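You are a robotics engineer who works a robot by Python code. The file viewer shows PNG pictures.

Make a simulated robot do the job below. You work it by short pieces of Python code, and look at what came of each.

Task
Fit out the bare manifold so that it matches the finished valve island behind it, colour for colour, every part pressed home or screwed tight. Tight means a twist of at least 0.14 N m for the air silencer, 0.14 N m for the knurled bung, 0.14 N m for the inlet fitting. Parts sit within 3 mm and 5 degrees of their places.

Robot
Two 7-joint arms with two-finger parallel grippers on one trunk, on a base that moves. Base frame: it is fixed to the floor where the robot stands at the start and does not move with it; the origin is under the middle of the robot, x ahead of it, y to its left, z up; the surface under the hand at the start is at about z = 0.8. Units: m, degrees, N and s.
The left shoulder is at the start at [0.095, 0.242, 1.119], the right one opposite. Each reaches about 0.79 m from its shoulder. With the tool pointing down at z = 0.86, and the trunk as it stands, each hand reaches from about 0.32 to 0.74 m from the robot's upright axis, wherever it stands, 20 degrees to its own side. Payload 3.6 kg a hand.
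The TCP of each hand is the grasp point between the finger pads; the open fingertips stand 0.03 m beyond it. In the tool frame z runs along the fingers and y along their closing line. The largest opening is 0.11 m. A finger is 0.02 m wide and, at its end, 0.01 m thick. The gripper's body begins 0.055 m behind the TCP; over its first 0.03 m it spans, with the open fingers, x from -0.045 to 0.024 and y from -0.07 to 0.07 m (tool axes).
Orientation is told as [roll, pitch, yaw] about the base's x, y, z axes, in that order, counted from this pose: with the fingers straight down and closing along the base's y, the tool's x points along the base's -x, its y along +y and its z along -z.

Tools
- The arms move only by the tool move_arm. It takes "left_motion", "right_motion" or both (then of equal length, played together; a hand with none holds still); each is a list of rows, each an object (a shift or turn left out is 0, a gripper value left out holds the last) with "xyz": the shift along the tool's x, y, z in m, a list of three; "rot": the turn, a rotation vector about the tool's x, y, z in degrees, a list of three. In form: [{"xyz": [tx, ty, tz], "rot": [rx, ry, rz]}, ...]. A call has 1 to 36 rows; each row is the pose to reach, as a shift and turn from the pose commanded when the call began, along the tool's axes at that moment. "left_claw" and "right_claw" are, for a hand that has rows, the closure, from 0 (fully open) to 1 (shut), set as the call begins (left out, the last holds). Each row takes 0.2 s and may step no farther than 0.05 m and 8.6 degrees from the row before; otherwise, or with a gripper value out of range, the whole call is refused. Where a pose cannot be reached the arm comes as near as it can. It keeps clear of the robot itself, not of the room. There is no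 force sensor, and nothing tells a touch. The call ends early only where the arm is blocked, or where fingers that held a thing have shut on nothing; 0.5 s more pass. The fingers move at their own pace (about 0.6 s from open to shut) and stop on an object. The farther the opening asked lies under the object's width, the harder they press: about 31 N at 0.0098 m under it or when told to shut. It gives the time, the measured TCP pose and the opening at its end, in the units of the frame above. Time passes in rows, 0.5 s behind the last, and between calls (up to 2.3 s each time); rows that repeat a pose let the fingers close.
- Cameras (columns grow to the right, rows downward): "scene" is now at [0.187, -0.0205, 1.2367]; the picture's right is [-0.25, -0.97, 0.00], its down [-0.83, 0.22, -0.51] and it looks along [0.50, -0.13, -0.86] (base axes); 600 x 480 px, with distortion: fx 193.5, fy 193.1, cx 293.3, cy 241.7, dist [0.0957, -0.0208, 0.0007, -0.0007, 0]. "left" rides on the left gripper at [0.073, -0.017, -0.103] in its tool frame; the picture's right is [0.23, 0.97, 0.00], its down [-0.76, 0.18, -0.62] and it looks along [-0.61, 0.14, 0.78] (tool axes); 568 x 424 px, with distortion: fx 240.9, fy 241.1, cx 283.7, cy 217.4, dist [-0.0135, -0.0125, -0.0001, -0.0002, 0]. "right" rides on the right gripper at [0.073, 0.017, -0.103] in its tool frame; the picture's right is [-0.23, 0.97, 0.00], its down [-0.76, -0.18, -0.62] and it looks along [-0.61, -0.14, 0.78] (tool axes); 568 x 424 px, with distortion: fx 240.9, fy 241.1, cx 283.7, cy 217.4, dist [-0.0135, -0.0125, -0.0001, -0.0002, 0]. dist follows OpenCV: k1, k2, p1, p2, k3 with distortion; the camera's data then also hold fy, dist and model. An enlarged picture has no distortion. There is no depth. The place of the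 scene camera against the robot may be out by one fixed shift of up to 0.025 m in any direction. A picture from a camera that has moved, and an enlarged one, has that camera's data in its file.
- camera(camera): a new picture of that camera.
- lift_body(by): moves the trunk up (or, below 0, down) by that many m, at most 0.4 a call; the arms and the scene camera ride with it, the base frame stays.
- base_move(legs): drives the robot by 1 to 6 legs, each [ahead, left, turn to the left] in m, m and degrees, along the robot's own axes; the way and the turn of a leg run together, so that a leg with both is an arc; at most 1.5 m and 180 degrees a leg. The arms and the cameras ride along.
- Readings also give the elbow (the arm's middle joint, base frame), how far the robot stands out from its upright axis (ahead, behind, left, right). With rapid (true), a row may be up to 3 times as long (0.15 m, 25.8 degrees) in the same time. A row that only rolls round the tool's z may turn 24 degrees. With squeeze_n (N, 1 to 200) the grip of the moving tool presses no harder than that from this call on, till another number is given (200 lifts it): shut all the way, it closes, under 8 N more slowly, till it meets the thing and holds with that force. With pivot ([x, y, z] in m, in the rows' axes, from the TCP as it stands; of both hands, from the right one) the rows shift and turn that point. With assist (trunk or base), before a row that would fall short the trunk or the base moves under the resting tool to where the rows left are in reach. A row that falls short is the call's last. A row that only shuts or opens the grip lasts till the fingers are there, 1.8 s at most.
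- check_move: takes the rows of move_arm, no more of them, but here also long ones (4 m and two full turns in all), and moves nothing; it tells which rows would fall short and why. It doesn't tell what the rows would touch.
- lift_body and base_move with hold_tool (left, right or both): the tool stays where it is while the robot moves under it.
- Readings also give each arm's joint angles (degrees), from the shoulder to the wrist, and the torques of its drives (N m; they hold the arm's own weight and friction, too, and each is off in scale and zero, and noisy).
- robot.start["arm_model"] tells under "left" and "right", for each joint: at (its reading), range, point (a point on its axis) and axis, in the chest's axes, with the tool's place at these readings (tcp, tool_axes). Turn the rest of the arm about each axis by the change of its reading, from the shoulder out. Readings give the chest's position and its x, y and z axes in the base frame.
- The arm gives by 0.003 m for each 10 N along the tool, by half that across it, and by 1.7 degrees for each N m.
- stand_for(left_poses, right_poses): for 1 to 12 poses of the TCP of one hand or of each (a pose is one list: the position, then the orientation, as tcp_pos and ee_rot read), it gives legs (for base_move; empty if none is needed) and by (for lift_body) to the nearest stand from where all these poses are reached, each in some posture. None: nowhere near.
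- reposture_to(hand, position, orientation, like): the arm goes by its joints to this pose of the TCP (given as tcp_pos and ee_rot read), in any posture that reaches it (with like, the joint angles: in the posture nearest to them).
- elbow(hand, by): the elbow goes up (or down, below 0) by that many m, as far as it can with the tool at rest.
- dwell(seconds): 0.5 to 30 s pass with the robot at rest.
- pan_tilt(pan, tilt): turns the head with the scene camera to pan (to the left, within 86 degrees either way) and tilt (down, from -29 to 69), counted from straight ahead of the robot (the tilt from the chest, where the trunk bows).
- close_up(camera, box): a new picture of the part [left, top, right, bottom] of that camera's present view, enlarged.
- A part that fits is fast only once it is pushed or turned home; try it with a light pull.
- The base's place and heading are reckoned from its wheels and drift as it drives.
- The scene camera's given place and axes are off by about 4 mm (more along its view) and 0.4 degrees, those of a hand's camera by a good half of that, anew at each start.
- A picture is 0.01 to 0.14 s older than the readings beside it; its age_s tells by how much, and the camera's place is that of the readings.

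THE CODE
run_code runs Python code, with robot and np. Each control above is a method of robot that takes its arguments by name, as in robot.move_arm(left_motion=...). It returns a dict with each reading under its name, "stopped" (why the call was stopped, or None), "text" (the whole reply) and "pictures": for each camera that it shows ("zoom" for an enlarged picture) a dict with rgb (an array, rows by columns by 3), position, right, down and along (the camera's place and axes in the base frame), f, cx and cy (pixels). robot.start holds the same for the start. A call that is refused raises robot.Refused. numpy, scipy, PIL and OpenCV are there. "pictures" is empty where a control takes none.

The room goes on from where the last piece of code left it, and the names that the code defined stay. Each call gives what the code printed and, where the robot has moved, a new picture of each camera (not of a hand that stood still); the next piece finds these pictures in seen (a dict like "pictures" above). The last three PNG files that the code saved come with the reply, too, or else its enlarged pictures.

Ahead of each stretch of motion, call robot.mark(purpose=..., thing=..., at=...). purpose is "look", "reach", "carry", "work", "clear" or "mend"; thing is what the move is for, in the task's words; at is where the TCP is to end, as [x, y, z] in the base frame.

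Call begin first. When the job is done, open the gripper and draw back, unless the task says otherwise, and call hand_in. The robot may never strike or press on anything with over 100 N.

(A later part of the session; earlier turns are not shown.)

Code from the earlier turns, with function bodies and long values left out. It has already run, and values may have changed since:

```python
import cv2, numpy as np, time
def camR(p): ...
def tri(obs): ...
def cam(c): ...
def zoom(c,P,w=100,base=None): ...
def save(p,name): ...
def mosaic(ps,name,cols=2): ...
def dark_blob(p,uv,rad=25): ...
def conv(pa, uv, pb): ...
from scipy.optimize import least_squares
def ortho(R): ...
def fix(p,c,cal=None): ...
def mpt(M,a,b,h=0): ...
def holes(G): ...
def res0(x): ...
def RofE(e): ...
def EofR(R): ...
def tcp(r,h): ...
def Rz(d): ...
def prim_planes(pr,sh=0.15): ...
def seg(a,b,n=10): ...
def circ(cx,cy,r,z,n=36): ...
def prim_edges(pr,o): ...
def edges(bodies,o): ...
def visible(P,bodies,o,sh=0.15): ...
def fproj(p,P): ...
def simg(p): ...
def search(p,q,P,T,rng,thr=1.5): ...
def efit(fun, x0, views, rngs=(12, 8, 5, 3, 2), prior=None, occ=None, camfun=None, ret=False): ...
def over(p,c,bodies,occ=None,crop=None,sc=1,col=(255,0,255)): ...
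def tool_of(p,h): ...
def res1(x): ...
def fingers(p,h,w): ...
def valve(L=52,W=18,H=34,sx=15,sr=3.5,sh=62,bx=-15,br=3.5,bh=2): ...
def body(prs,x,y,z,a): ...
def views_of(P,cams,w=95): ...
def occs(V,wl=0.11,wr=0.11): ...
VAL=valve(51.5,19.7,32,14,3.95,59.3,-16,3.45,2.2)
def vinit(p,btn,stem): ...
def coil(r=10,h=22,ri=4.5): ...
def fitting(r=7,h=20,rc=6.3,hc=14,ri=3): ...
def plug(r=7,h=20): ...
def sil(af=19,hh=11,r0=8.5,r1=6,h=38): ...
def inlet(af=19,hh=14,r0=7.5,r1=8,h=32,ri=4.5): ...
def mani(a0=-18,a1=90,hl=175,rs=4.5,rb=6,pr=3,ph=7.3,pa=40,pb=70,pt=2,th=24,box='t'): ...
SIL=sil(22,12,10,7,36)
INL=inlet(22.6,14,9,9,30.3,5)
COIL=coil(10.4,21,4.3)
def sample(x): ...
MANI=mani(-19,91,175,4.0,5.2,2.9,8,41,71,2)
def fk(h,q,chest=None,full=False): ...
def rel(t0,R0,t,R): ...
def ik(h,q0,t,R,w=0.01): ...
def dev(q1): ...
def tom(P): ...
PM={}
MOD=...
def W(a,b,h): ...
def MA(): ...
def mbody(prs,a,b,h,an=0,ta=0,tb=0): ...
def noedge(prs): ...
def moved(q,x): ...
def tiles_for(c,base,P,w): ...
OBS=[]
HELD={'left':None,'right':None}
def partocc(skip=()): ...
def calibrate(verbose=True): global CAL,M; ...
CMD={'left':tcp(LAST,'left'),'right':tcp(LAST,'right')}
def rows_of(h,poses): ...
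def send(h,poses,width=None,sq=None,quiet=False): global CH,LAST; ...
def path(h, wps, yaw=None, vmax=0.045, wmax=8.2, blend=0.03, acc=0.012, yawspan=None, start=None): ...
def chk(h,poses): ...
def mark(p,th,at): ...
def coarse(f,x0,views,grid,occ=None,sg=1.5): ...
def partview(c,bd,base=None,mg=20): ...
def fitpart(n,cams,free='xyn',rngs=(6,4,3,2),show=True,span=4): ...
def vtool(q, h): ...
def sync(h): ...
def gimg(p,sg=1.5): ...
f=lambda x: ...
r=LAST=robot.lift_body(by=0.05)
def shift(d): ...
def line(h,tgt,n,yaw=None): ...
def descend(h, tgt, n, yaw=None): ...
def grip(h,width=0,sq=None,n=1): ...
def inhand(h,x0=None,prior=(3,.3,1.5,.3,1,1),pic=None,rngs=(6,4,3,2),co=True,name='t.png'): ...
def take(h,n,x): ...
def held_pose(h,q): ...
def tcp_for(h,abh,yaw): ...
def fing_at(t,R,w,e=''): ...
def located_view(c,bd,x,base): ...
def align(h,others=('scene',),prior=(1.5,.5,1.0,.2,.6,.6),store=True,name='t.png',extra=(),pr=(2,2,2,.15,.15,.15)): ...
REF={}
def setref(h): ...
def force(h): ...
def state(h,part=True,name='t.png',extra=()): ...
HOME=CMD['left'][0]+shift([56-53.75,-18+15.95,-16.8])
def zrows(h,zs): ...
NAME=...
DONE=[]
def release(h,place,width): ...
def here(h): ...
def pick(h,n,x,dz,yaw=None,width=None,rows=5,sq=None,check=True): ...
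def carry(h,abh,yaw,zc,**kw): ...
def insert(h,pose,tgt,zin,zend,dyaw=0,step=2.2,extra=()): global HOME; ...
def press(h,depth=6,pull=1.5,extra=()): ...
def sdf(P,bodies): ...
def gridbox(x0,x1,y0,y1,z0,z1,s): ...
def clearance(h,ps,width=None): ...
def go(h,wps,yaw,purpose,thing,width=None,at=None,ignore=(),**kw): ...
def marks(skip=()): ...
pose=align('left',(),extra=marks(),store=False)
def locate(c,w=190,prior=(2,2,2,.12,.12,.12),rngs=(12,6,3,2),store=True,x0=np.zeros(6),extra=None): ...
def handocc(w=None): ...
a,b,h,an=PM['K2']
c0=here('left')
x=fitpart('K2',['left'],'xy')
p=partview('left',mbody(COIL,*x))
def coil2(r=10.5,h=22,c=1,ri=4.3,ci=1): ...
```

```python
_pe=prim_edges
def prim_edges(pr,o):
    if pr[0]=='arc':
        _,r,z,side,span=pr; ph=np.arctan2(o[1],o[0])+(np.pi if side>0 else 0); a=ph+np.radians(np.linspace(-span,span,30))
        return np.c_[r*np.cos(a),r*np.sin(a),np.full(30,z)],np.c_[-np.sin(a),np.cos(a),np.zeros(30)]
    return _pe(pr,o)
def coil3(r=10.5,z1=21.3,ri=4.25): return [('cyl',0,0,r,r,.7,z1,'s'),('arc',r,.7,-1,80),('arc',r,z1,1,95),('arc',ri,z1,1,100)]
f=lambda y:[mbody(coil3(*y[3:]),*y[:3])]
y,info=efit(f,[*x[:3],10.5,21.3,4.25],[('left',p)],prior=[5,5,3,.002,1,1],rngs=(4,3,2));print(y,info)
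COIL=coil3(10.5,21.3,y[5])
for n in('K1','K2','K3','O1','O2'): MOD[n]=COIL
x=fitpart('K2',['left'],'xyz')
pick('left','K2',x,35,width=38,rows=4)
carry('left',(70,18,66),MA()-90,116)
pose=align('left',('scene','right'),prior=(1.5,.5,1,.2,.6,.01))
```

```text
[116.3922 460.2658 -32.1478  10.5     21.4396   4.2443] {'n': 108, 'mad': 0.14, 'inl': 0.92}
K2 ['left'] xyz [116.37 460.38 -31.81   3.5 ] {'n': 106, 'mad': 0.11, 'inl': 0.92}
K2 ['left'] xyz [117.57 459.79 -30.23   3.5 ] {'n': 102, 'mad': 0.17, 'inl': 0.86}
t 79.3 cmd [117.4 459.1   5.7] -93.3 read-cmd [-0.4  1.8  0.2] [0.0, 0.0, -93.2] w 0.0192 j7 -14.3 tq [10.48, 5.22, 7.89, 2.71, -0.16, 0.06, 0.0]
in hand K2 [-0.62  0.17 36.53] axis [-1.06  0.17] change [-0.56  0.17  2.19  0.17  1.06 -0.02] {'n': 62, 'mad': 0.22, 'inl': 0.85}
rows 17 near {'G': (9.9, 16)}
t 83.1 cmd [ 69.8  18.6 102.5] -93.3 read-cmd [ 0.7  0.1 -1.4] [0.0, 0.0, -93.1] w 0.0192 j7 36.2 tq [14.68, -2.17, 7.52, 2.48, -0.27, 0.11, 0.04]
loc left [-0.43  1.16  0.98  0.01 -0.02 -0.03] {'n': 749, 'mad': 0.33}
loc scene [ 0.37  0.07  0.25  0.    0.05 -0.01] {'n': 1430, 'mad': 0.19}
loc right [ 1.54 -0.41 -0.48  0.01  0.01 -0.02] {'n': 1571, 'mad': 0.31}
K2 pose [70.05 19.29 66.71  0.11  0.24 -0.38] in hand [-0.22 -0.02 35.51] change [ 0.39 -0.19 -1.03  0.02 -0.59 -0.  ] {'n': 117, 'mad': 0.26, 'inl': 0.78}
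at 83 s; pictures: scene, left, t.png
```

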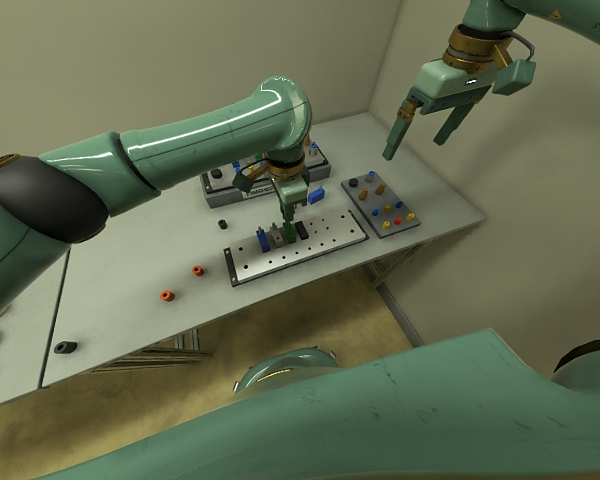

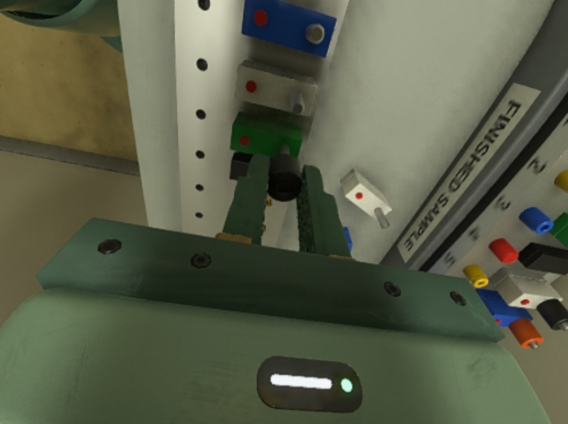

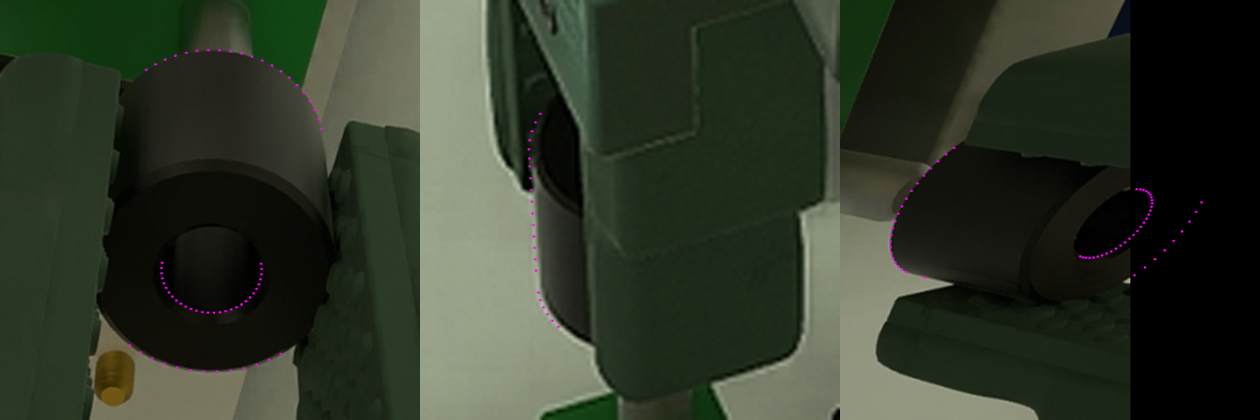

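```python
p=insert('left',pose,(70,18,32),30,22,0,step=2.7)
press.h=32
if p[2]<56:
    send('left',zrows('left',[18,13,8,4,1.5]),quiet=True);p=state('left')
```

```text
give vis [0.04 0.07 0.03] read [-1.53  0.9  -0.29] F [-2.  1.  1.] {'n': 711, 'mad': 0.36} tool [70.08 18.35 89.54]
  part if not slipped [70.14 18.11 54.03  0.09  0.07 -0.45]
  slip [-0.03  0.07  0.17  0.01  0.01 -0.  ] {'n': 58, 'mad': 0.2, 'inl': 0.88}
  give vis [-0.07 -0.21  0.64] read [-1.13  0.92  1.61] F [-5. -0. -1.] {'n': 1090, 'mad': 0.43} tool [69.98 18.08 69.64]
  part if not slipped [70.09 17.84 34.14  0.1  -0.01 -0.46]
  slip [-0.08  0.05  0.36  0.01 -0.16 -0.  ] {'n': 35, 'mad': 0.61, 'inl': 0.63}
at 86 s; pictures: scene, left, t.png
```

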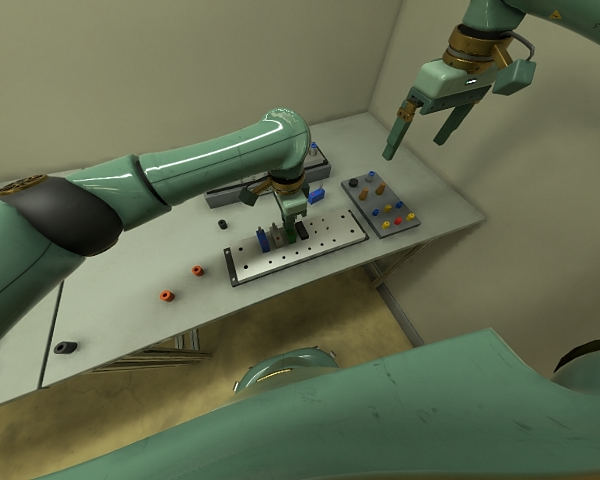

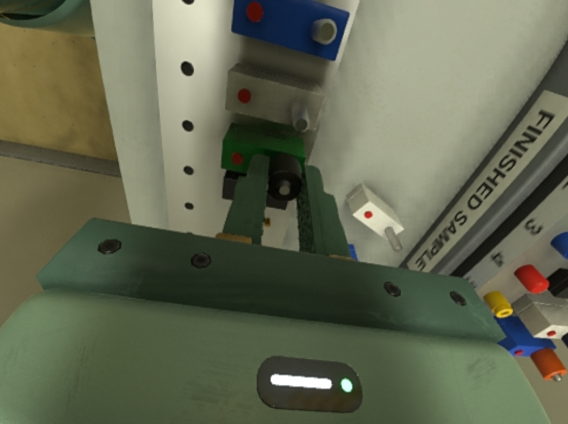

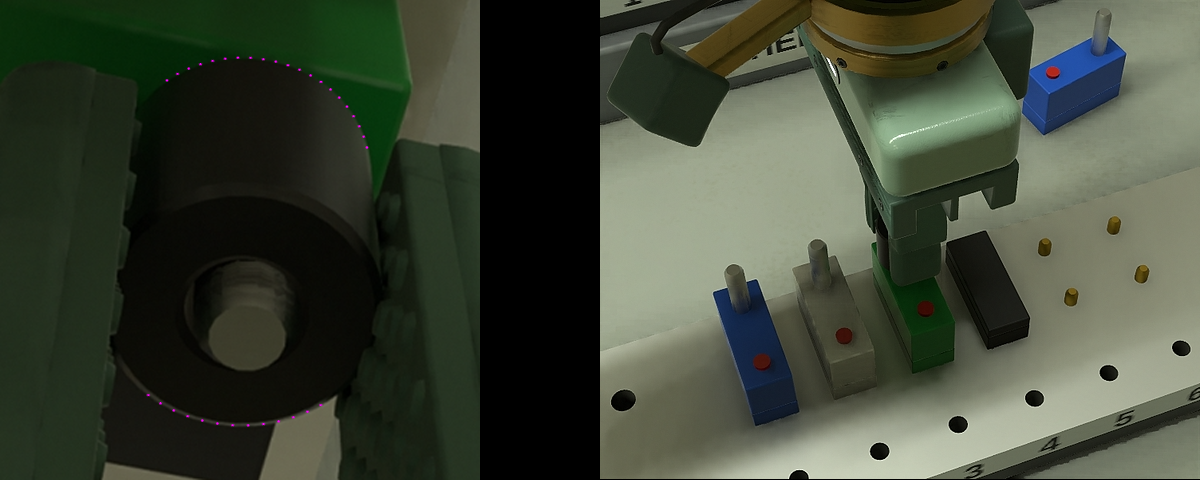

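```python
ok=press('left',depth=5.5,pull=1.2)
```

```text
pressed
  give vis [-0.2  -0.24  5.37] read [-0.1   0.28  5.21] F [ -2.  -2. -13.] {'n': 1042, 'mad': 0.4} tool [69.84 18.05 67.37]
  part if not slipped [69.89 17.81 31.87  0.08  0.08 -0.45]
  slip [ 0.01  0.05  0.43  0.01 -0.03 -0.  ] {'n': 14, 'mad': 0.26, 'inl': 0.86}
pulled
  give vis [-0.26 -0.25  0.04] read [-0.35 -0.54  0.94] F [-2.  0.  2.] {'n': 1060, 'mad': 0.37} tool [69.79 18.04 68.61]
  part if not slipped [69.77 17.77 33.1   0.09  0.19 -0.41]
  slip [-0.08  0.06  0.36  0.01 -0.16 -0.  ] {'n': 35, 'mad': 0.6, 'inl': 0.66}
LOOSE 1.24
at 88 s; pictures: scene, t.png
```

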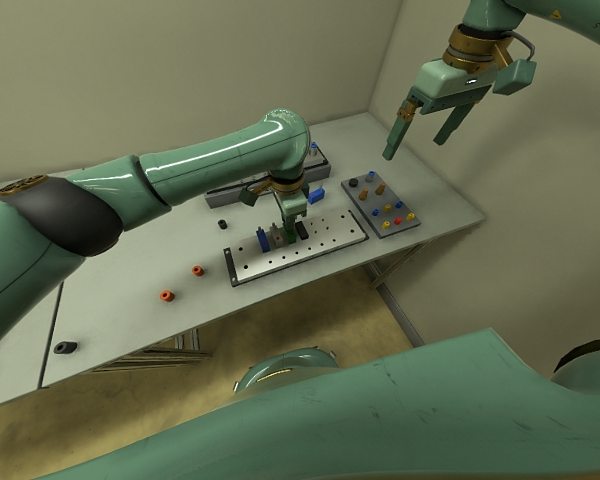

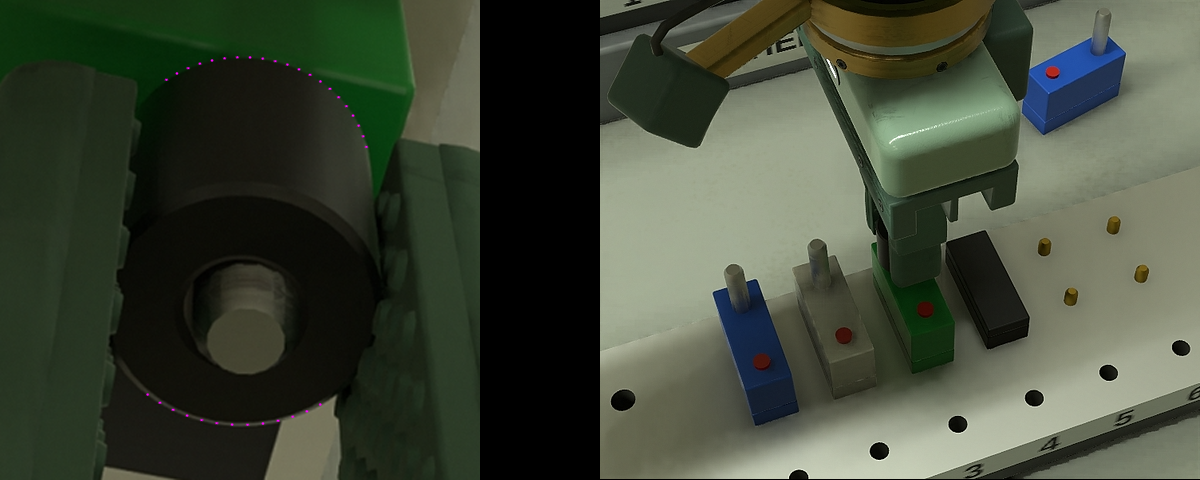

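```python
def seated(c,names,x=None,base=None,name='t.png',free=(.3,.3,3,.3)):
    if x is None: x,info,tl,base=locate(c,w=120 if c=='scene' else 190,store=False,rngs=(10,6,3,2))
    ims=[]
    for n in names:
        f=lambda y:[mbody(MOD[n],*y)]; p=located_view(c,f(PM[n])[0],x,base); oc=handocc()+partocc([n])
        y,info=efit(f,PM[n],[(None,p)],occ=oc,prior=free,rngs=(6,4,3,2)); print(c,n,y.round(2),info); ims.append(over(p,None,f(y),occ=oc,crop=300))
    if name: mosaic(ims,name,min(len(ims),5))
seated('scene',['B1','W1','G','BP']);seated('left',['B1','W1','G'])
```

```text
scene B1 [56.01 89.83 -0.09 -0.38] {'n': 267, 'mad': 0.18, 'inl': 0.9}
scene W1 [56.04 54.11 -0.17 -0.18] {'n': 255, 'mad': 0.18, 'inl': 0.87}
scene G [55.96 17.85  0.06 -0.19] {'n': 171, 'mad': 0.3, 'inl': 0.92}
scene BP [ 56.08 -17.86   0.73  -0.1 ] {'n': 103, 'mad': 0.23, 'inl': 0.86}
left B1 [56.02 90.01  0.1  -0.17] {'n': 176, 'mad': 0.26, 'inl': 0.73}
left W1 [56.06 54.34 -0.36 -0.04] {'n': 227, 'mad': 0.37, 'inl': 0.83}
left G [56.08 17.83 -0.18  0.04] {'n': 161, 'mad': 0.3, 'inl': 0.81}
at 88 s; pictures: t.png
```

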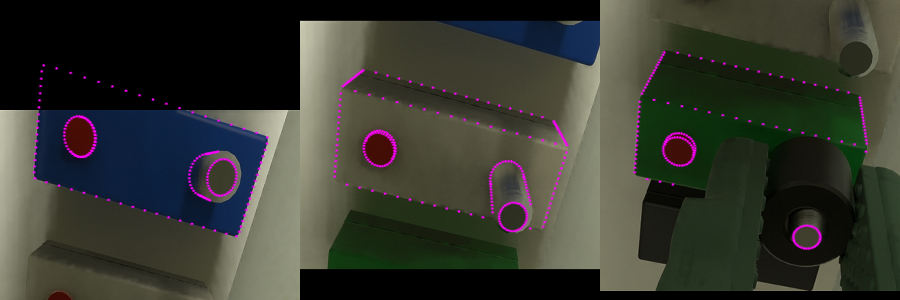

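```python
mark('mend','black coil',HOME)
HOME=HOME+shift([-.05,-.2,0])
send('left',zrows('left',[5,13,22,28,30,28,25,22,18,13,8,5,3]),quiet=True);state('left')
send('left',zrows('left',[1.5,0.3]),quiet=True);state('left')
ok=press('left',depth=8.5,pull=0.8)
```

```text
give vis [-0.3   0.37  0.56] read [-1.3   1.31  0.81] F [-2.  1.  1.] {'n': 1144, 'mad': 0.4} tool [69.7  18.45 71.07]
  part if not slipped [69.73 18.21 35.56  0.12  0.11 -0.44]
  slip [-0.07  0.07  0.34  0.01 -0.16 -0.  ] {'n': 35, 'mad': 0.51, 'inl': 0.77}
  give vis [-0.29 -0.21  0.29] read [-2.09 -0.54  1.41] F [-3.  0.  1.] {'n': 1101, 'mad': 0.39} tool [69.71 17.87 68.1 ]
  part if not slipped [69.73 17.63 32.59  0.12  0.12 -0.44]
  slip [-0.06  0.06  0.42  0.01 -0.15 -0.  ] {'n': 35, 'mad': 0.74, 'inl': 0.49}
pressed
  give vis [-0.32  0.17  8.4 ] read [-1.66  0.69  8.61] F [ -2.  -2. -21.] {'n': 1092, 'mad': 0.38} tool [69.68 18.25 67.41]
  part if not slipped [69.75 17.93 31.9   0.06  0.04 -0.31]
  slip [ 0.01  0.07  0.44  0.02 -0.04 -0.  ] {'n': 14, 'mad': 0.26, 'inl': 0.79}
pulled
  give vis [-0.3   0.12 -0.74] read [-1.66  0.69 -0.59] F [-3.  2.  3.] {'n': 1100, 'mad': 0.37} tool [69.7  18.2  67.46]
  part if not slipped [69.72 17.93 31.96  0.09  0.12 -0.4 ]
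  slip [ 0.01  0.07  0.44  0.02 -0.04 -0.  ] {'n': 14, 'mad': 0.25, 'inl': 0.79}
HOLDS 0.06
at 93 s; pictures: scene, t.png
```

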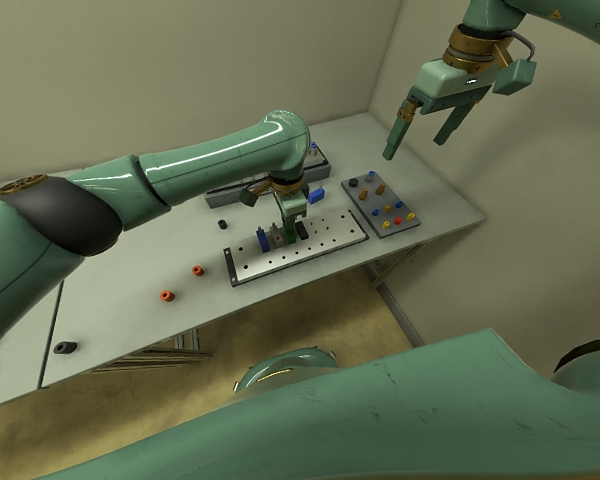

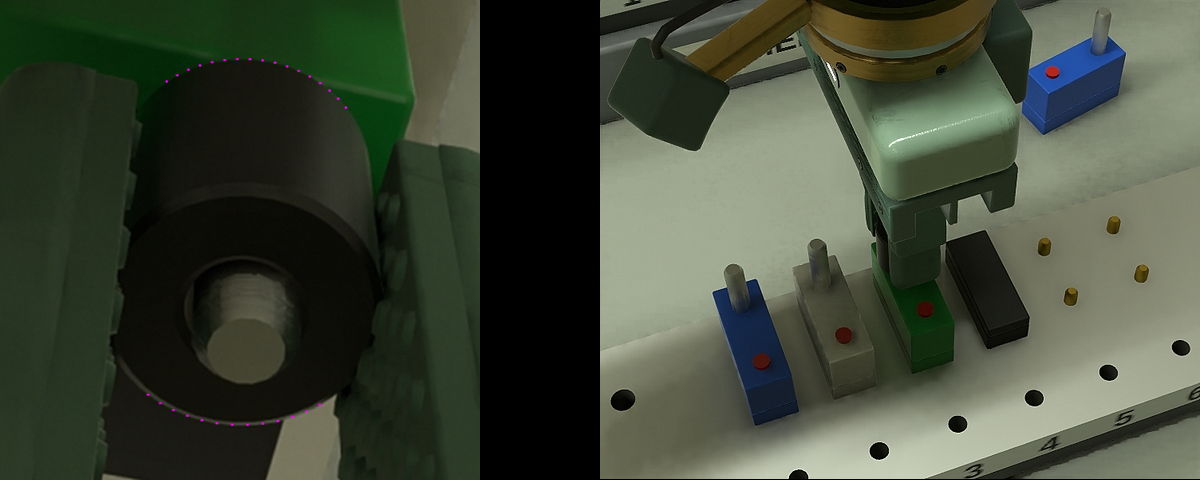

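```python
send('left',zrows('left',[1.3]),quiet=True);state('left')
```

```text
give vis [-0.27  0.25 -0.14] read [-0.78  1.14 -0.19] F [-2.  1.  3.] {'n': 1098, 'mad': 0.37} tool [69.73 18.33 68.66]
  part if not slipped [69.73 18.07 33.16  0.09  0.15 -0.42]
  slip [-0.06  0.07  0.43  0.01 -0.14 -0.  ] {'n': 35, 'mad': 0.72, 'inl': 0.49}
at 94 s; pictures: scene, t.png
```

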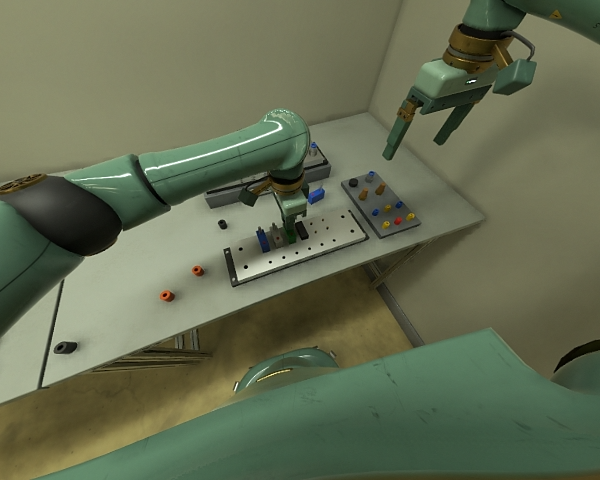

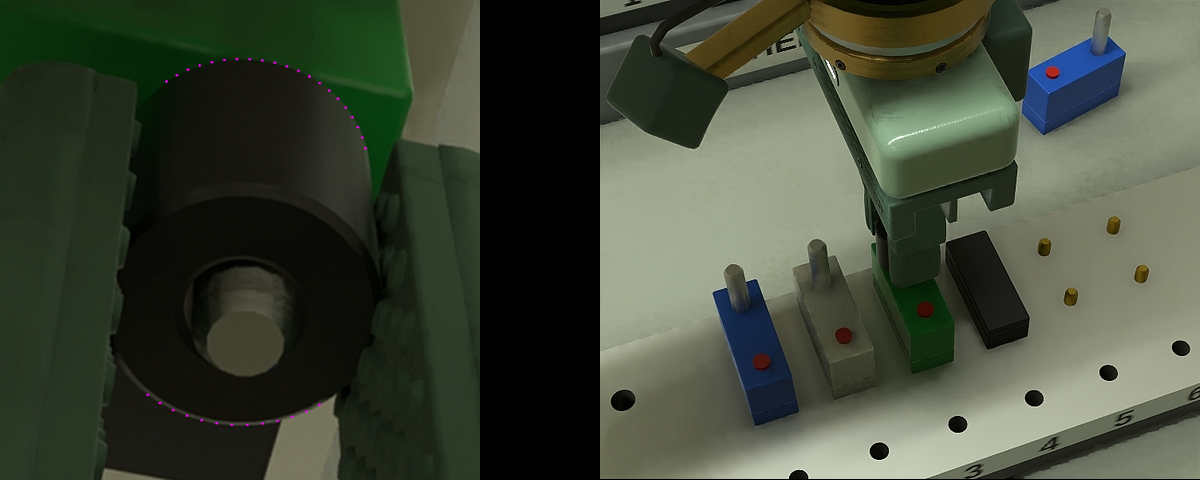

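```python
mark('mend','black coil',HOME)
HOME=HOME+shift([.15,-.1,0])
send('left',zrows('left',[5,13,22,28,30,28,25,22,18,13,8,4,1.5,-.7,-2.7,-4.2,-5]),quiet=True);p1=state('left');zs=-5+state.d[2]
mark('work','black coil',HOME)
send('left',zrows('left',[-2.5,zs-.3,zs+.6]),quiet=True);p2=state('left');print(p2[2]-p1[2])
```

```text
give vis [-0.36  0.04  4.83] read [-1.11  0.73  5.31] F [ -0.  -2. -11.] {'n': 1030, 'mad': 0.36} tool [69.79 18.02 67.34]
  part if not slipped [69.77 17.76 31.83  0.06  0.19 -0.41]
  slip [ 0.01  0.05  0.34  0.01 -0.03 -0.  ] {'n': 14, 'mad': 0.19, 'inl': 0.79}
  give vis [-0.41  0.27  0.44] read [-1.12 -0.67  0.17] F [-3.  1.  4.] {'n': 1105, 'mad': 0.38} tool [69.74 18.25 68.38]
  part if not slipped [69.75 18.01 32.87  0.1   0.15 -0.44]
  slip [-0.06  0.07  0.44  0.01 -0.14 -0.  ] {'n': 35, 'mad': 0.69, 'inl': 0.51}
1.0411145739163175
at 98 s; pictures: scene, t.png
```

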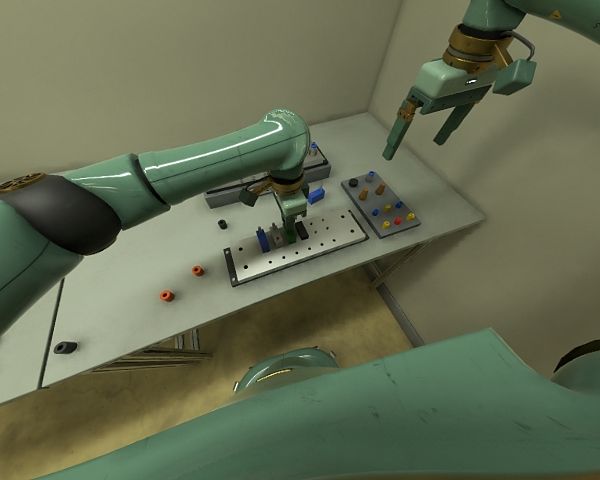

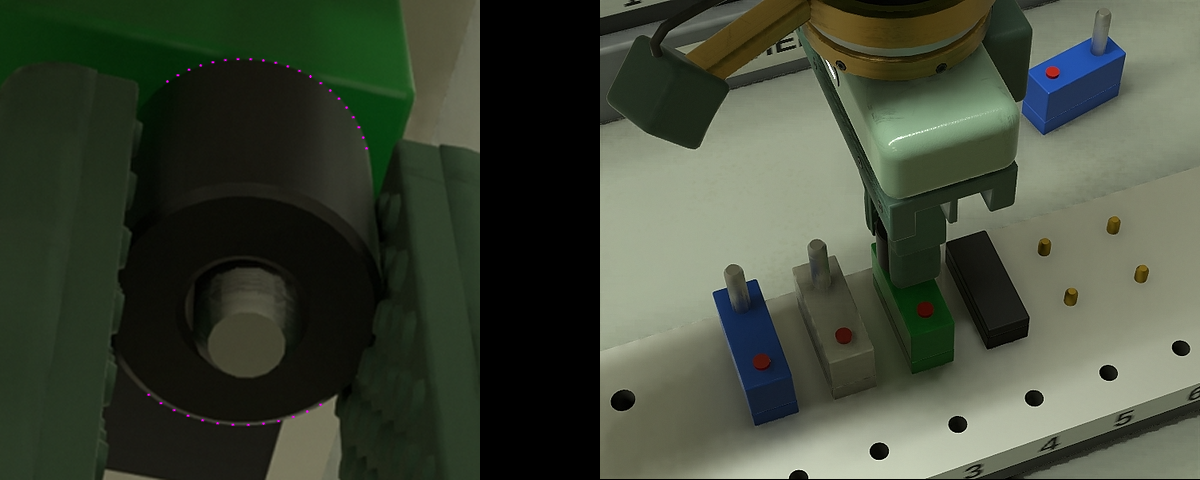

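```python
def zq(h,tag=''):
    x,info,tl,base=locate(h,store=False,rngs=(16,10,6,3,2),prior=(2,2,2,.2,.2,.2)); q=moved(fix(base,h),x); t,R=vtool(q,h)
    d=tom(t)-tom(CMD[h][0])-REF[h]['off']; p=held_pose(h,q)
    print(tag,'t',LAST['t'],'cmd',round((CMD[h][0]-HOME)[2]*1e3,2),'part',p[:3].round(2),'give',d.round(2),'F',force(h).round(1),'age',base['age_s']); return p,d
mark('mend','black coil',HOME)
HOME=HOME+shift([-.3,.1,0])
send('left',zrows('left',[5,14,25,33,36]),quiet=True);zq('left')
send('left',zrows('left',[33,29,26,23,19,15,12]),quiet=True);zq('left')
for z in([9,7],[4.5],[2.5],[1],[-1],[-3,-5,-7,-9,-10]):
    send('left',zrows('left',z),quiet=True);zq('left')
state('left')
```

```text
t 99.3 cmd 36.0 part [69.53 17.4  68.47] give [-0.28 -0.44  0.47] F [-0.6  1.3  3.2] age 0.047
 t 101.1 cmd 12.0 part [69.77 17.87 43.69] give [-0.11  0.04 -0.31] F [-1.9  0.9  1.1] age 0.047
 t 101.8 cmd 7.0 part [69.73 18.1  39.45] give [-0.13  0.27  0.46] F [-2.3  0.4  0.5] age 0.03
 t 102.3 cmd 4.5 part [69.73 18.13 36.27] give [-0.15  0.32 -0.23] F [-2.2  0.9  0.6] age 0.047
 t 103.0 cmd 2.5 part [69.73 17.68 34.55] give [-0.14 -0.16  0.05] F [-2.5 -0.7 -0.8] age 0.03
 t 103.5 cmd 1.0 part [69.74 17.86 32.65] give [-0.11  0.03 -0.35] F [-2.   0.4  0.3] age 0.046
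 t 104.0 cmd -1.0 part [69.73 17.86 31.93] give [-0.14  0.06  0.93] F [-2.2  0.7 -2.5] age 0.03
 t 105.0 cmd -10.0 part [69.76 17.82 31.87] give [-0.16  0.03  9.87] F [ -1.8  -2.8 -23.8] age 0.046
  give vis [-0.16  0.03  9.87] read [-1.21  0.71 10.01] F [ -2.  -3. -24.] {'n': 1068, 'mad': 0.36} tool [69.69 18.12 67.38]
  part if not slipped [69.76 17.82 31.87  0.08  0.05 -0.36]
  slip [ 0.01  0.07  0.43  0.02 -0.04 -0.  ] {'n': 14, 'mad': 0.28, 'inl': 0.79}
at 105 s; pictures: scene, t.png
```

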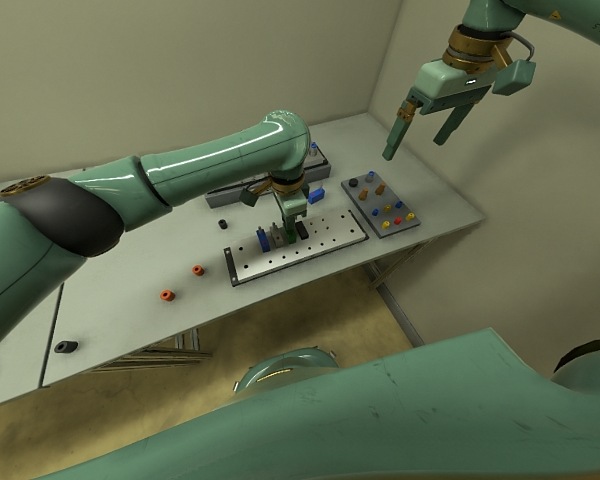

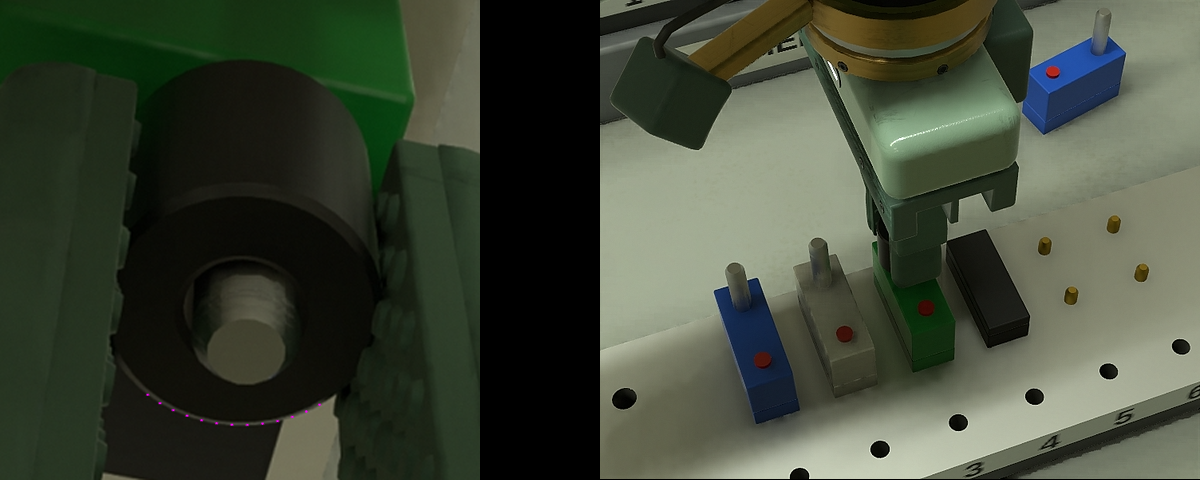

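```python
mark('work','black coil',HOME)
for z in([-7,-4,-2,-1],[0.2],[0.8],[1.4]):
    send('left',zrows('left',z),quiet=True);p,d=zq('left')
    if p[2]>32.6: break
```

```text
t 105.9 cmd -1.0 part [69.74 17.86 31.94] give [-0.12  0.06  0.94] F [-0.6  0.5  0.6] age 0.046
 t 106.2 cmd 0.2 part [69.88 17.62 31.94] give [ 0.07 -0.2  -0.26] F [-0.8  1.3  3.1] age 0.046
 t 106.7 cmd 0.8 part [69.84 17.71 32.74] give [-0.   -0.12 -0.06] F [-1.3  0.8  1.8] age 0.029
at 107 s; pictures: scene, 747_zoom.png, 748_zoom.png, 749_zoom.png
```

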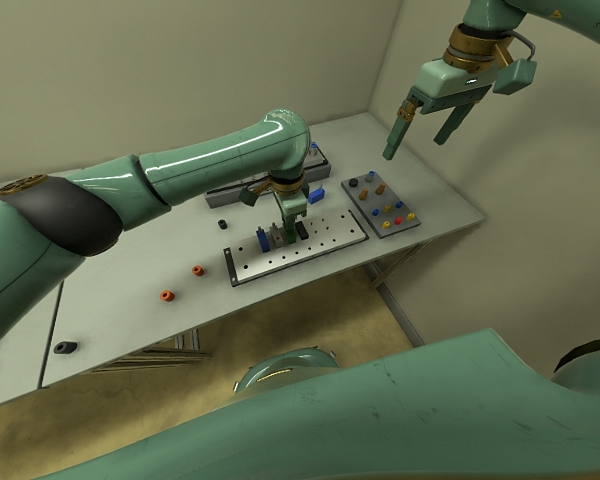

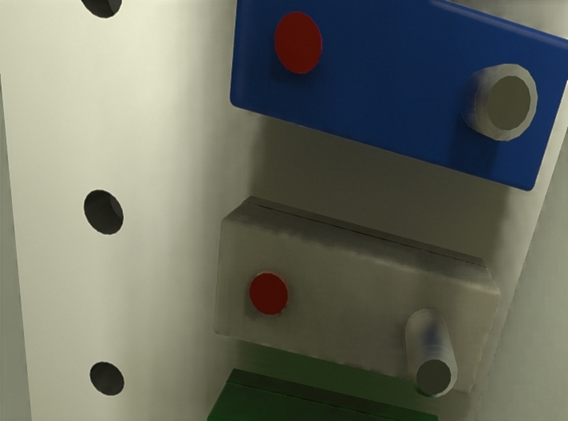

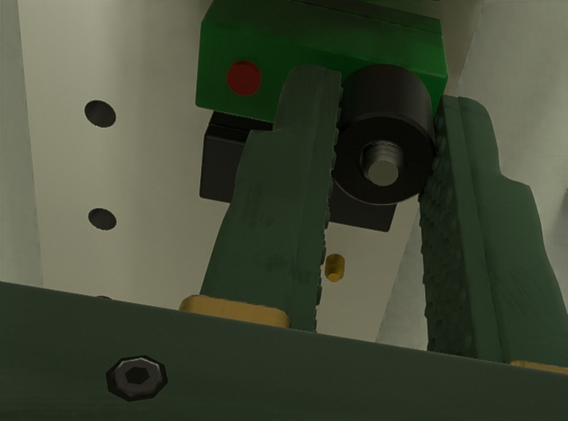

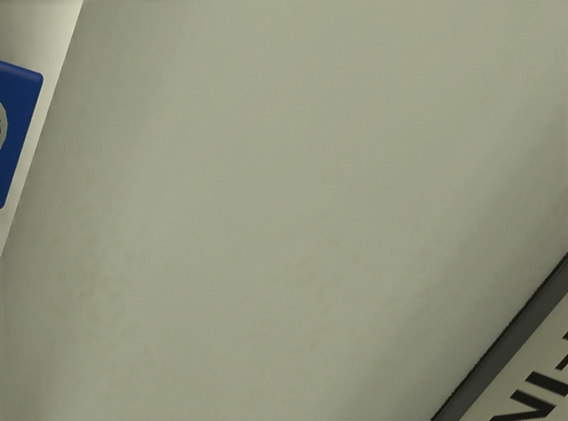

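```python
mark('work','black coil',HOME)
HOME=HOME+shift([.25,0,0])
send('left',zrows('left',[-1.5,-4,-6,-3.5,-1]),quiet=True);zq('left')
release('left',[70,18,32,0],36)
a,b,h,an=PM['O2'];c0=here('left')
go('left',[(c0[0],c0[1],118),(a,b,85),(a,b,35)],MA()-90,'reach','orange coil',at=(a,b,5))
x=fitpart('O2',['left'],'xyz');print(tom(tool_of(cam('left'),'left')[0]))
seated('scene',['G','K2'],name='s.png')
```

```text
t 107.8 cmd -1.0 part [69.9  17.63 31.96] give [-0.23 -0.18  0.96] F [-2.2  1.4  1.1] age 0.045
rows 13 near {'G': (4.5, 0), 'K2': (7.5, 0)}
t 111.6 cmd [ 12.3 333.7  35. ] -93.3 read-cmd [-1.2 -0.3 -1.5] [-0.1, -0.1, -93.2] w 0.0362 j7 24.9 tq [10.24, 1.93, 6.16, 3.75, -0.2, -0.07, 0.15]
O2 ['left'] xyz [ 11.99 331.91 -31.57   3.5 ] {'n': 109, 'mad': 0.14, 'inl': 0.98}
[ 11.5103 332.0288  34.0007]
scene G [56.   17.79 -0.14 -0.1 ] {'n': 214, 'mad': 0.16, 'inl': 0.97}
scene K2 [69.92 17.47 31.83 -0.  ] {'n': 53, 'mad': 0.11, 'inl': 0.87}
at 112 s; pictures: scene, left, t.png, s.png
```

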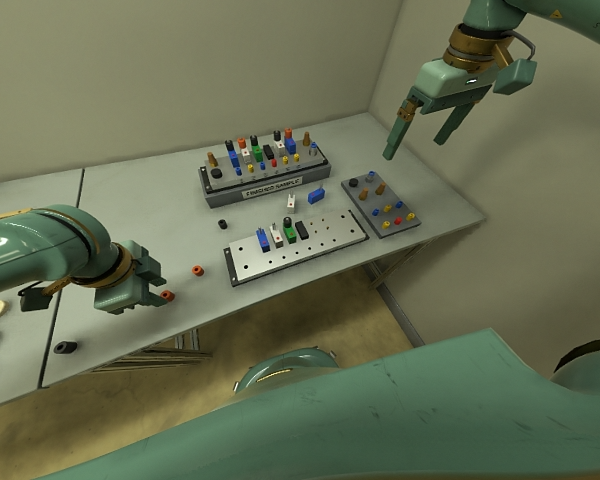

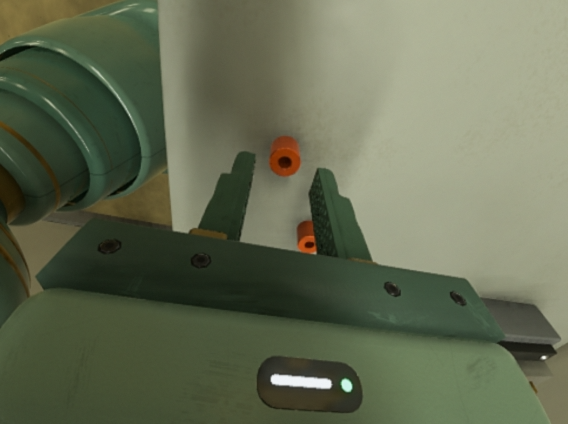

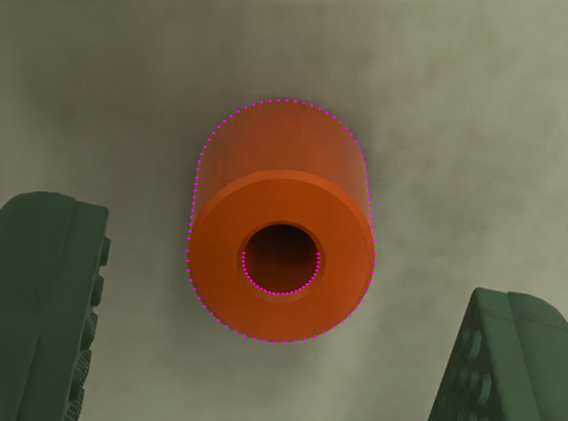

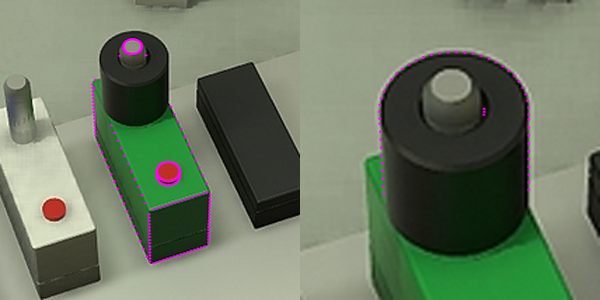

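```python
def pick(h,n,x,dz,yaw=None,width=None,rows=5,sq=None):
    PM[n]=np.array(x); tv=tom(tool_of(cam(h),h)[0]); tgt=CMD[h][0]+shift(np.array([x[0],x[1],x[2]+dz])-tv)
    mark('reach',NAME[n],tgt); send(h,descend(h,tgt,rows,yaw),width=width,quiet=True); ang=MOD[n] in(VAL,SIL,INL)
    x2=fitpart(n,[h],'xyzn' if ang else 'xyz',show=False,span=3)
    if fitpart.info['n']<30 or np.linalg.norm(x2[:2]-x[:2])>3.5: raise RuntimeError('part not where expected')
    t,R=tool_of(cam(h),h); _,tp,Rp=mbody(None,*x2); tl=R.T@(tp-t); print('before closing',(tl*1e3).round(2))
    grip(h,sq=sq); take(h,n,x2); tl[1]=0; tl[2]=(tl[2]+dz/1e3)/2; HELD[h]=(n,tl,HELD[h][2])
    inhand(h,co=False,rngs=(10,6,4,2),prior=(3,.3,1.5,.3,1,1) if MOD[n] is VAL else (3,.3,.1,.2,.2,1 if ang else .01))
pick('left','O2',x,35,rows=4)
carry('left',(70,54,66),MA()-90,120)
pose=align('left',('scene',),prior=(1.5,.5,.5,.2,.4,.01))
```

```text
O2 ['left'] xyz [ 12.19 332.49 -30.5    3.5 ] {'n': 108, 'mad': 0.14, 'inl': 0.91}
before closing [-0.22  0.27 35.51]
t 113.4 cmd [ 12.8 333.5   4.4] -93.3 read-cmd [-1.4 -0.5 -0.5] [0.0, -0.1, -93.2] w 0.0194 j7 21.6 tq [9.37, 2.65, 7.06, 3.54, -0.14, 0.07, 0.11]
in hand O2 [-0.66  0.11 35.24] axis [-0.14  0.02] change [-0.44  0.11 -0.01  0.02  0.14 -0.  ] {'n': 60, 'mad': 0.21, 'inl': 0.83}
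rows 14 near {'W1': (9.9, 13)}
t 116.5 cmd [ 69.9  54.7 101.2] -93.3 read-cmd [-2.8 -0.7 -0.3] [0.0, -0.1, -93.1] w 0.0194 j7 38.4 tq [14.84, -1.58, 8.57, 2.77, -0.21, 0.13, 0.01]
loc left [-0.74  0.23  0.71  0.02 -0.06  0.07] {'n': 666, 'mad': 0.26}
loc scene [ 0.62  0.06  0.23 -0.01  0.07 -0.02] {'n': 1359, 'mad': 0.16}
O2 pose [68.81 53.55 66.44  0.08  0.02 -0.35] in hand [-0.64  0.07 35.09] change [ 0.02 -0.04 -0.15 -0.    0.22  0.  ] {'n': 69, 'mad': 0.17, 'inl': 0.84}
at 117 s; pictures: scene, left, t.png
```

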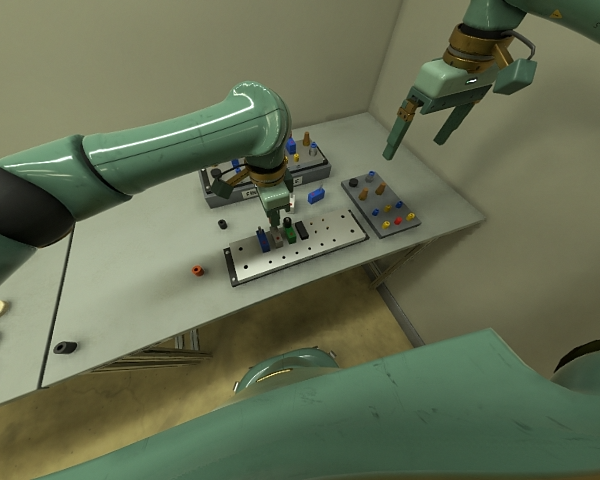

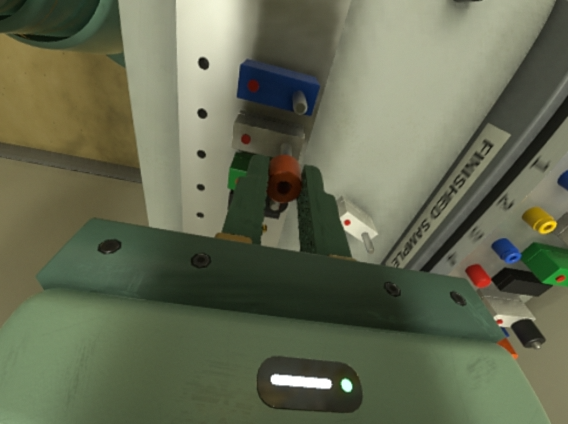

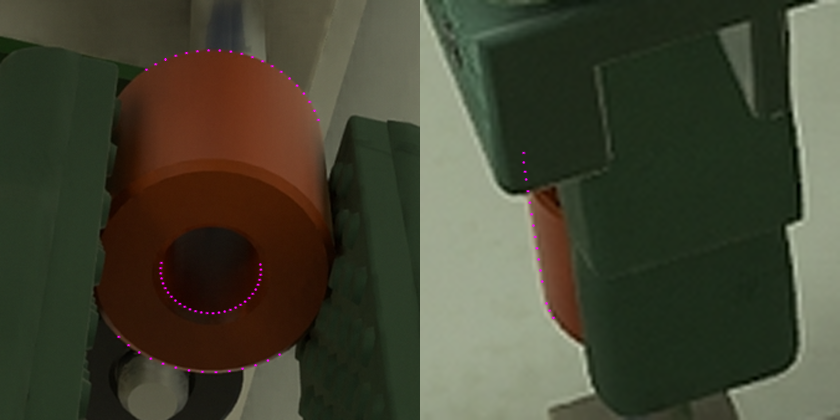

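```python
p=insert('left',pose,(70,54.05,32),30,22,0,step=2.7)
if p[2]<56:
    mark('work','orange coil',HOME)
    send('left',zrows('left',[18,13,8,4,1,-1.5,-4,-6,-7]),quiet=True);p1,d=zq('left');zs=-7+d[2]
    send('left',zrows('left',[-4,zs-.8,zs+1.1]),quiet=True);p2,d=zq('left')
state('left')
```

```text
give vis [ 0.47 -0.4  -0.21] read [ 0.99  0.03 -1.16] F [ 1. -0. -2.] {'n': 626, 'mad': 0.28} tool [70.4  54.3  88.88]
  part if not slipped [70.47 53.67 53.79  0.03  0.02 -0.37]
  slip [-0.    0.01  0.06  0.   -0.04 -0.  ] {'n': 58, 'mad': 0.2, 'inl': 0.84}
 t 120.2 cmd -7.0 part [70.45 54.16 31.69] give [0.35 0.12 6.69] F [  1.   -1.6 -17.4] age 0.026
 t 121.0 cmd 0.79 part [70.44 54.33 31.77] give [ 0.39  0.34 -1.01] F [-0.   1.4 -0.8] age 0.026
  give vis [ 0.39  0.35 -1.01] read [ 0.95  0.63 -1.74] F [-0.  1. -1.] {'n': 869, 'mad': 0.31} tool [70.32 55.04 66.87]
  part if not slipped [70.44 54.34 31.78  0.06 -0.06 -0.25]
  slip [ 0.1   0.03 -0.27  0.01  0.07 -0.  ] {'n': 36, 'mad': 0.24, 'inl': 0.89}
at 121 s; pictures: scene, left, t.png
```

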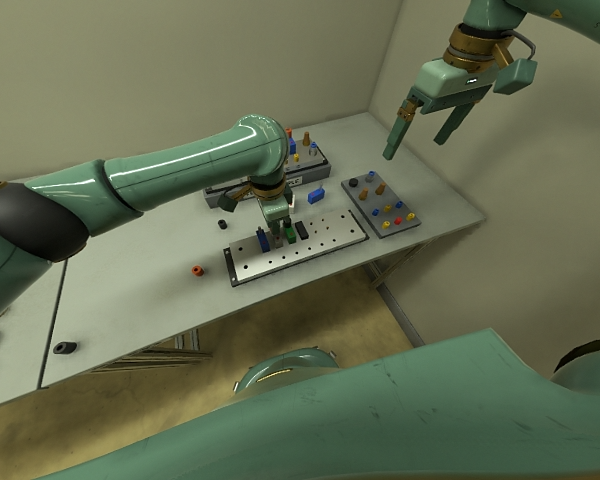

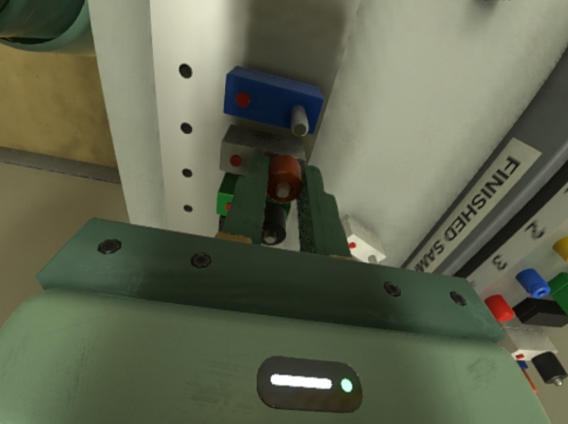

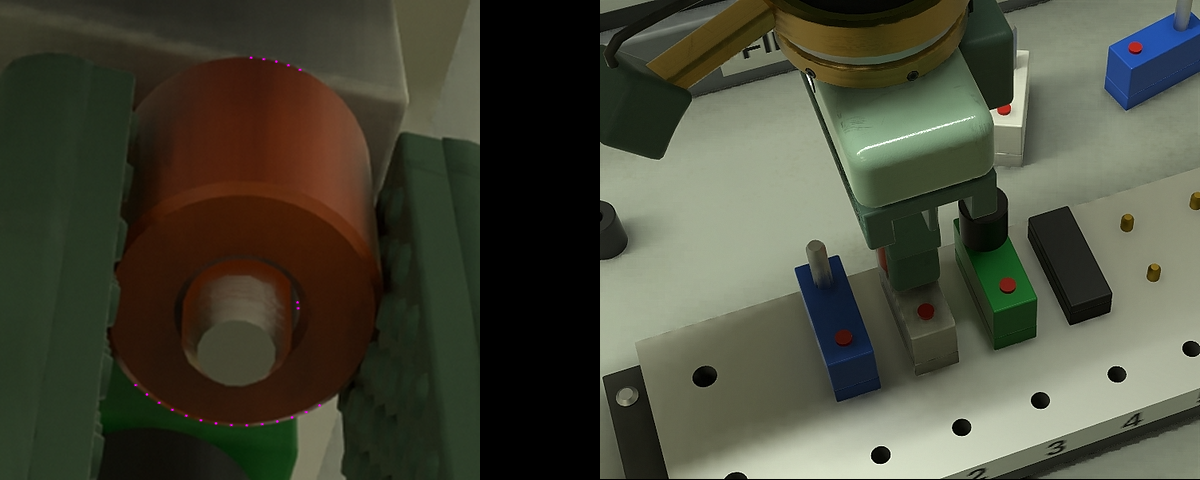

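```python
LAST=robot.dwell(seconds=0.5);zq('left');state('left')
```

```text
t 121.5 cmd 0.79 part [70.46 54.2  32.3 ] give [ 0.44  0.16 -0.48] F [0.9 0.6 1. ] age 0.036
  give vis [ 0.44  0.17 -0.48] read [ 1.5  -0.14 -1.54] F [1. 1. 1.] {'n': 891, 'mad': 0.32} tool [70.36 54.86 67.4 ]
  part if not slipped [70.46 54.2  32.31  0.06 -0.02 -0.32]
  slip [ 0.07  0.04 -0.14  0.    0.07 -0.  ] {'n': 33, 'mad': 0.16, 'inl': 0.88}
at 121 s; pictures: scene, t.png
```

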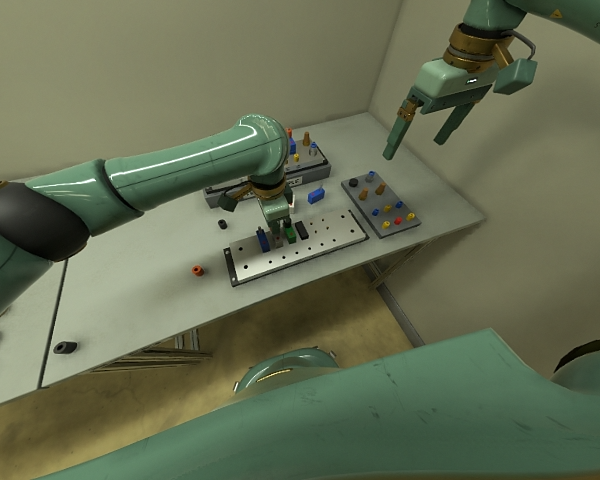

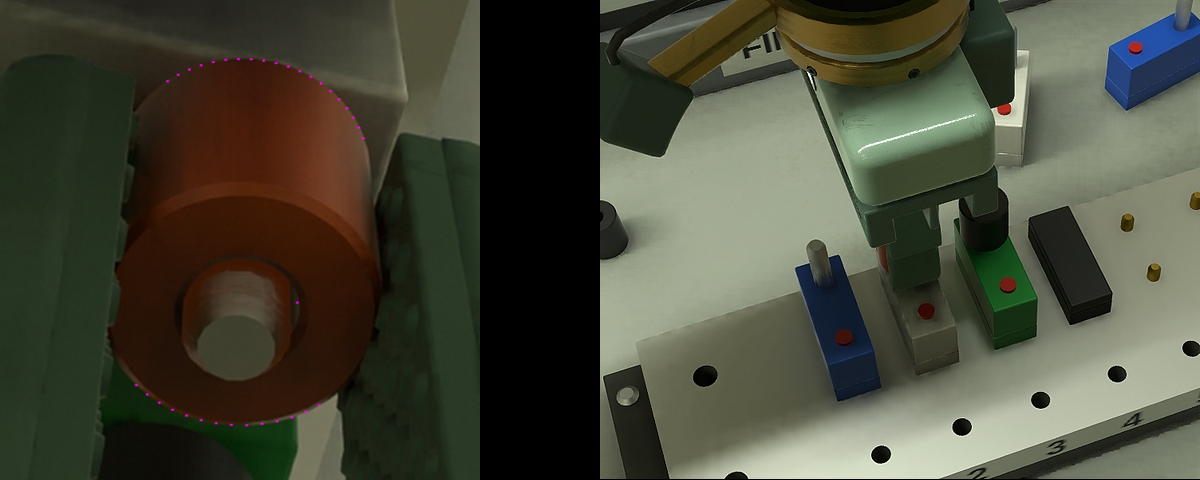

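```python
mark('work','orange coil',HOME)
send('left',zrows('left',[-1.5,-4,-6,-3.5,-1]),quiet=True);zq('left')
release('left',[70,54,32,0],36)
a,b,h,an=PM['K3'];c0=here('left')
go('left',[(c0[0],c0[1],118),(a,b,80),(a,b,35)],MA()-90,'reach','black coil',at=(a,b,5))
x=fitpart('K3',['left'],'xyz');print(tom(tool_of(cam('left'),'left')[0]))
seated('scene',['W1','O2'],name='s.png')
```

```text
t 122.7 cmd -1.0 part [70.48 54.09 31.75] give [0.43 0.04 0.75] F [ 1.1 -0.8 -2.7] age 0.025
rows 16 near {'W1': (4.2, 0), 'O2': (7.3, 1)}
t 127.3 cmd [-21.1 512.5  35. ] -93.3 read-cmd [-0.1  1.8 -0.7] [-0.1, -0.1, -93.2] w 0.0357 j7 -15.5 tq [4.81, 5.84, 6.74, 2.83, -0.24, -0.01, 0.08]
K3 ['left'] xyz [-20.58 511.81 -30.09   3.5 ] {'n': 106, 'mad': 0.11, 'inl': 0.97}
[-20.304  514.1899  34.8453]
scene W1 [56.04 54.17 -0.13 -0.19] {'n': 210, 'mad': 0.21, 'inl': 0.83}
scene O2 [70.14 54.24 32.33 -0.  ] {'n': 80, 'mad': 0.17, 'inl': 1.0}
at 127 s; pictures: scene, left, t.png, s.png
```

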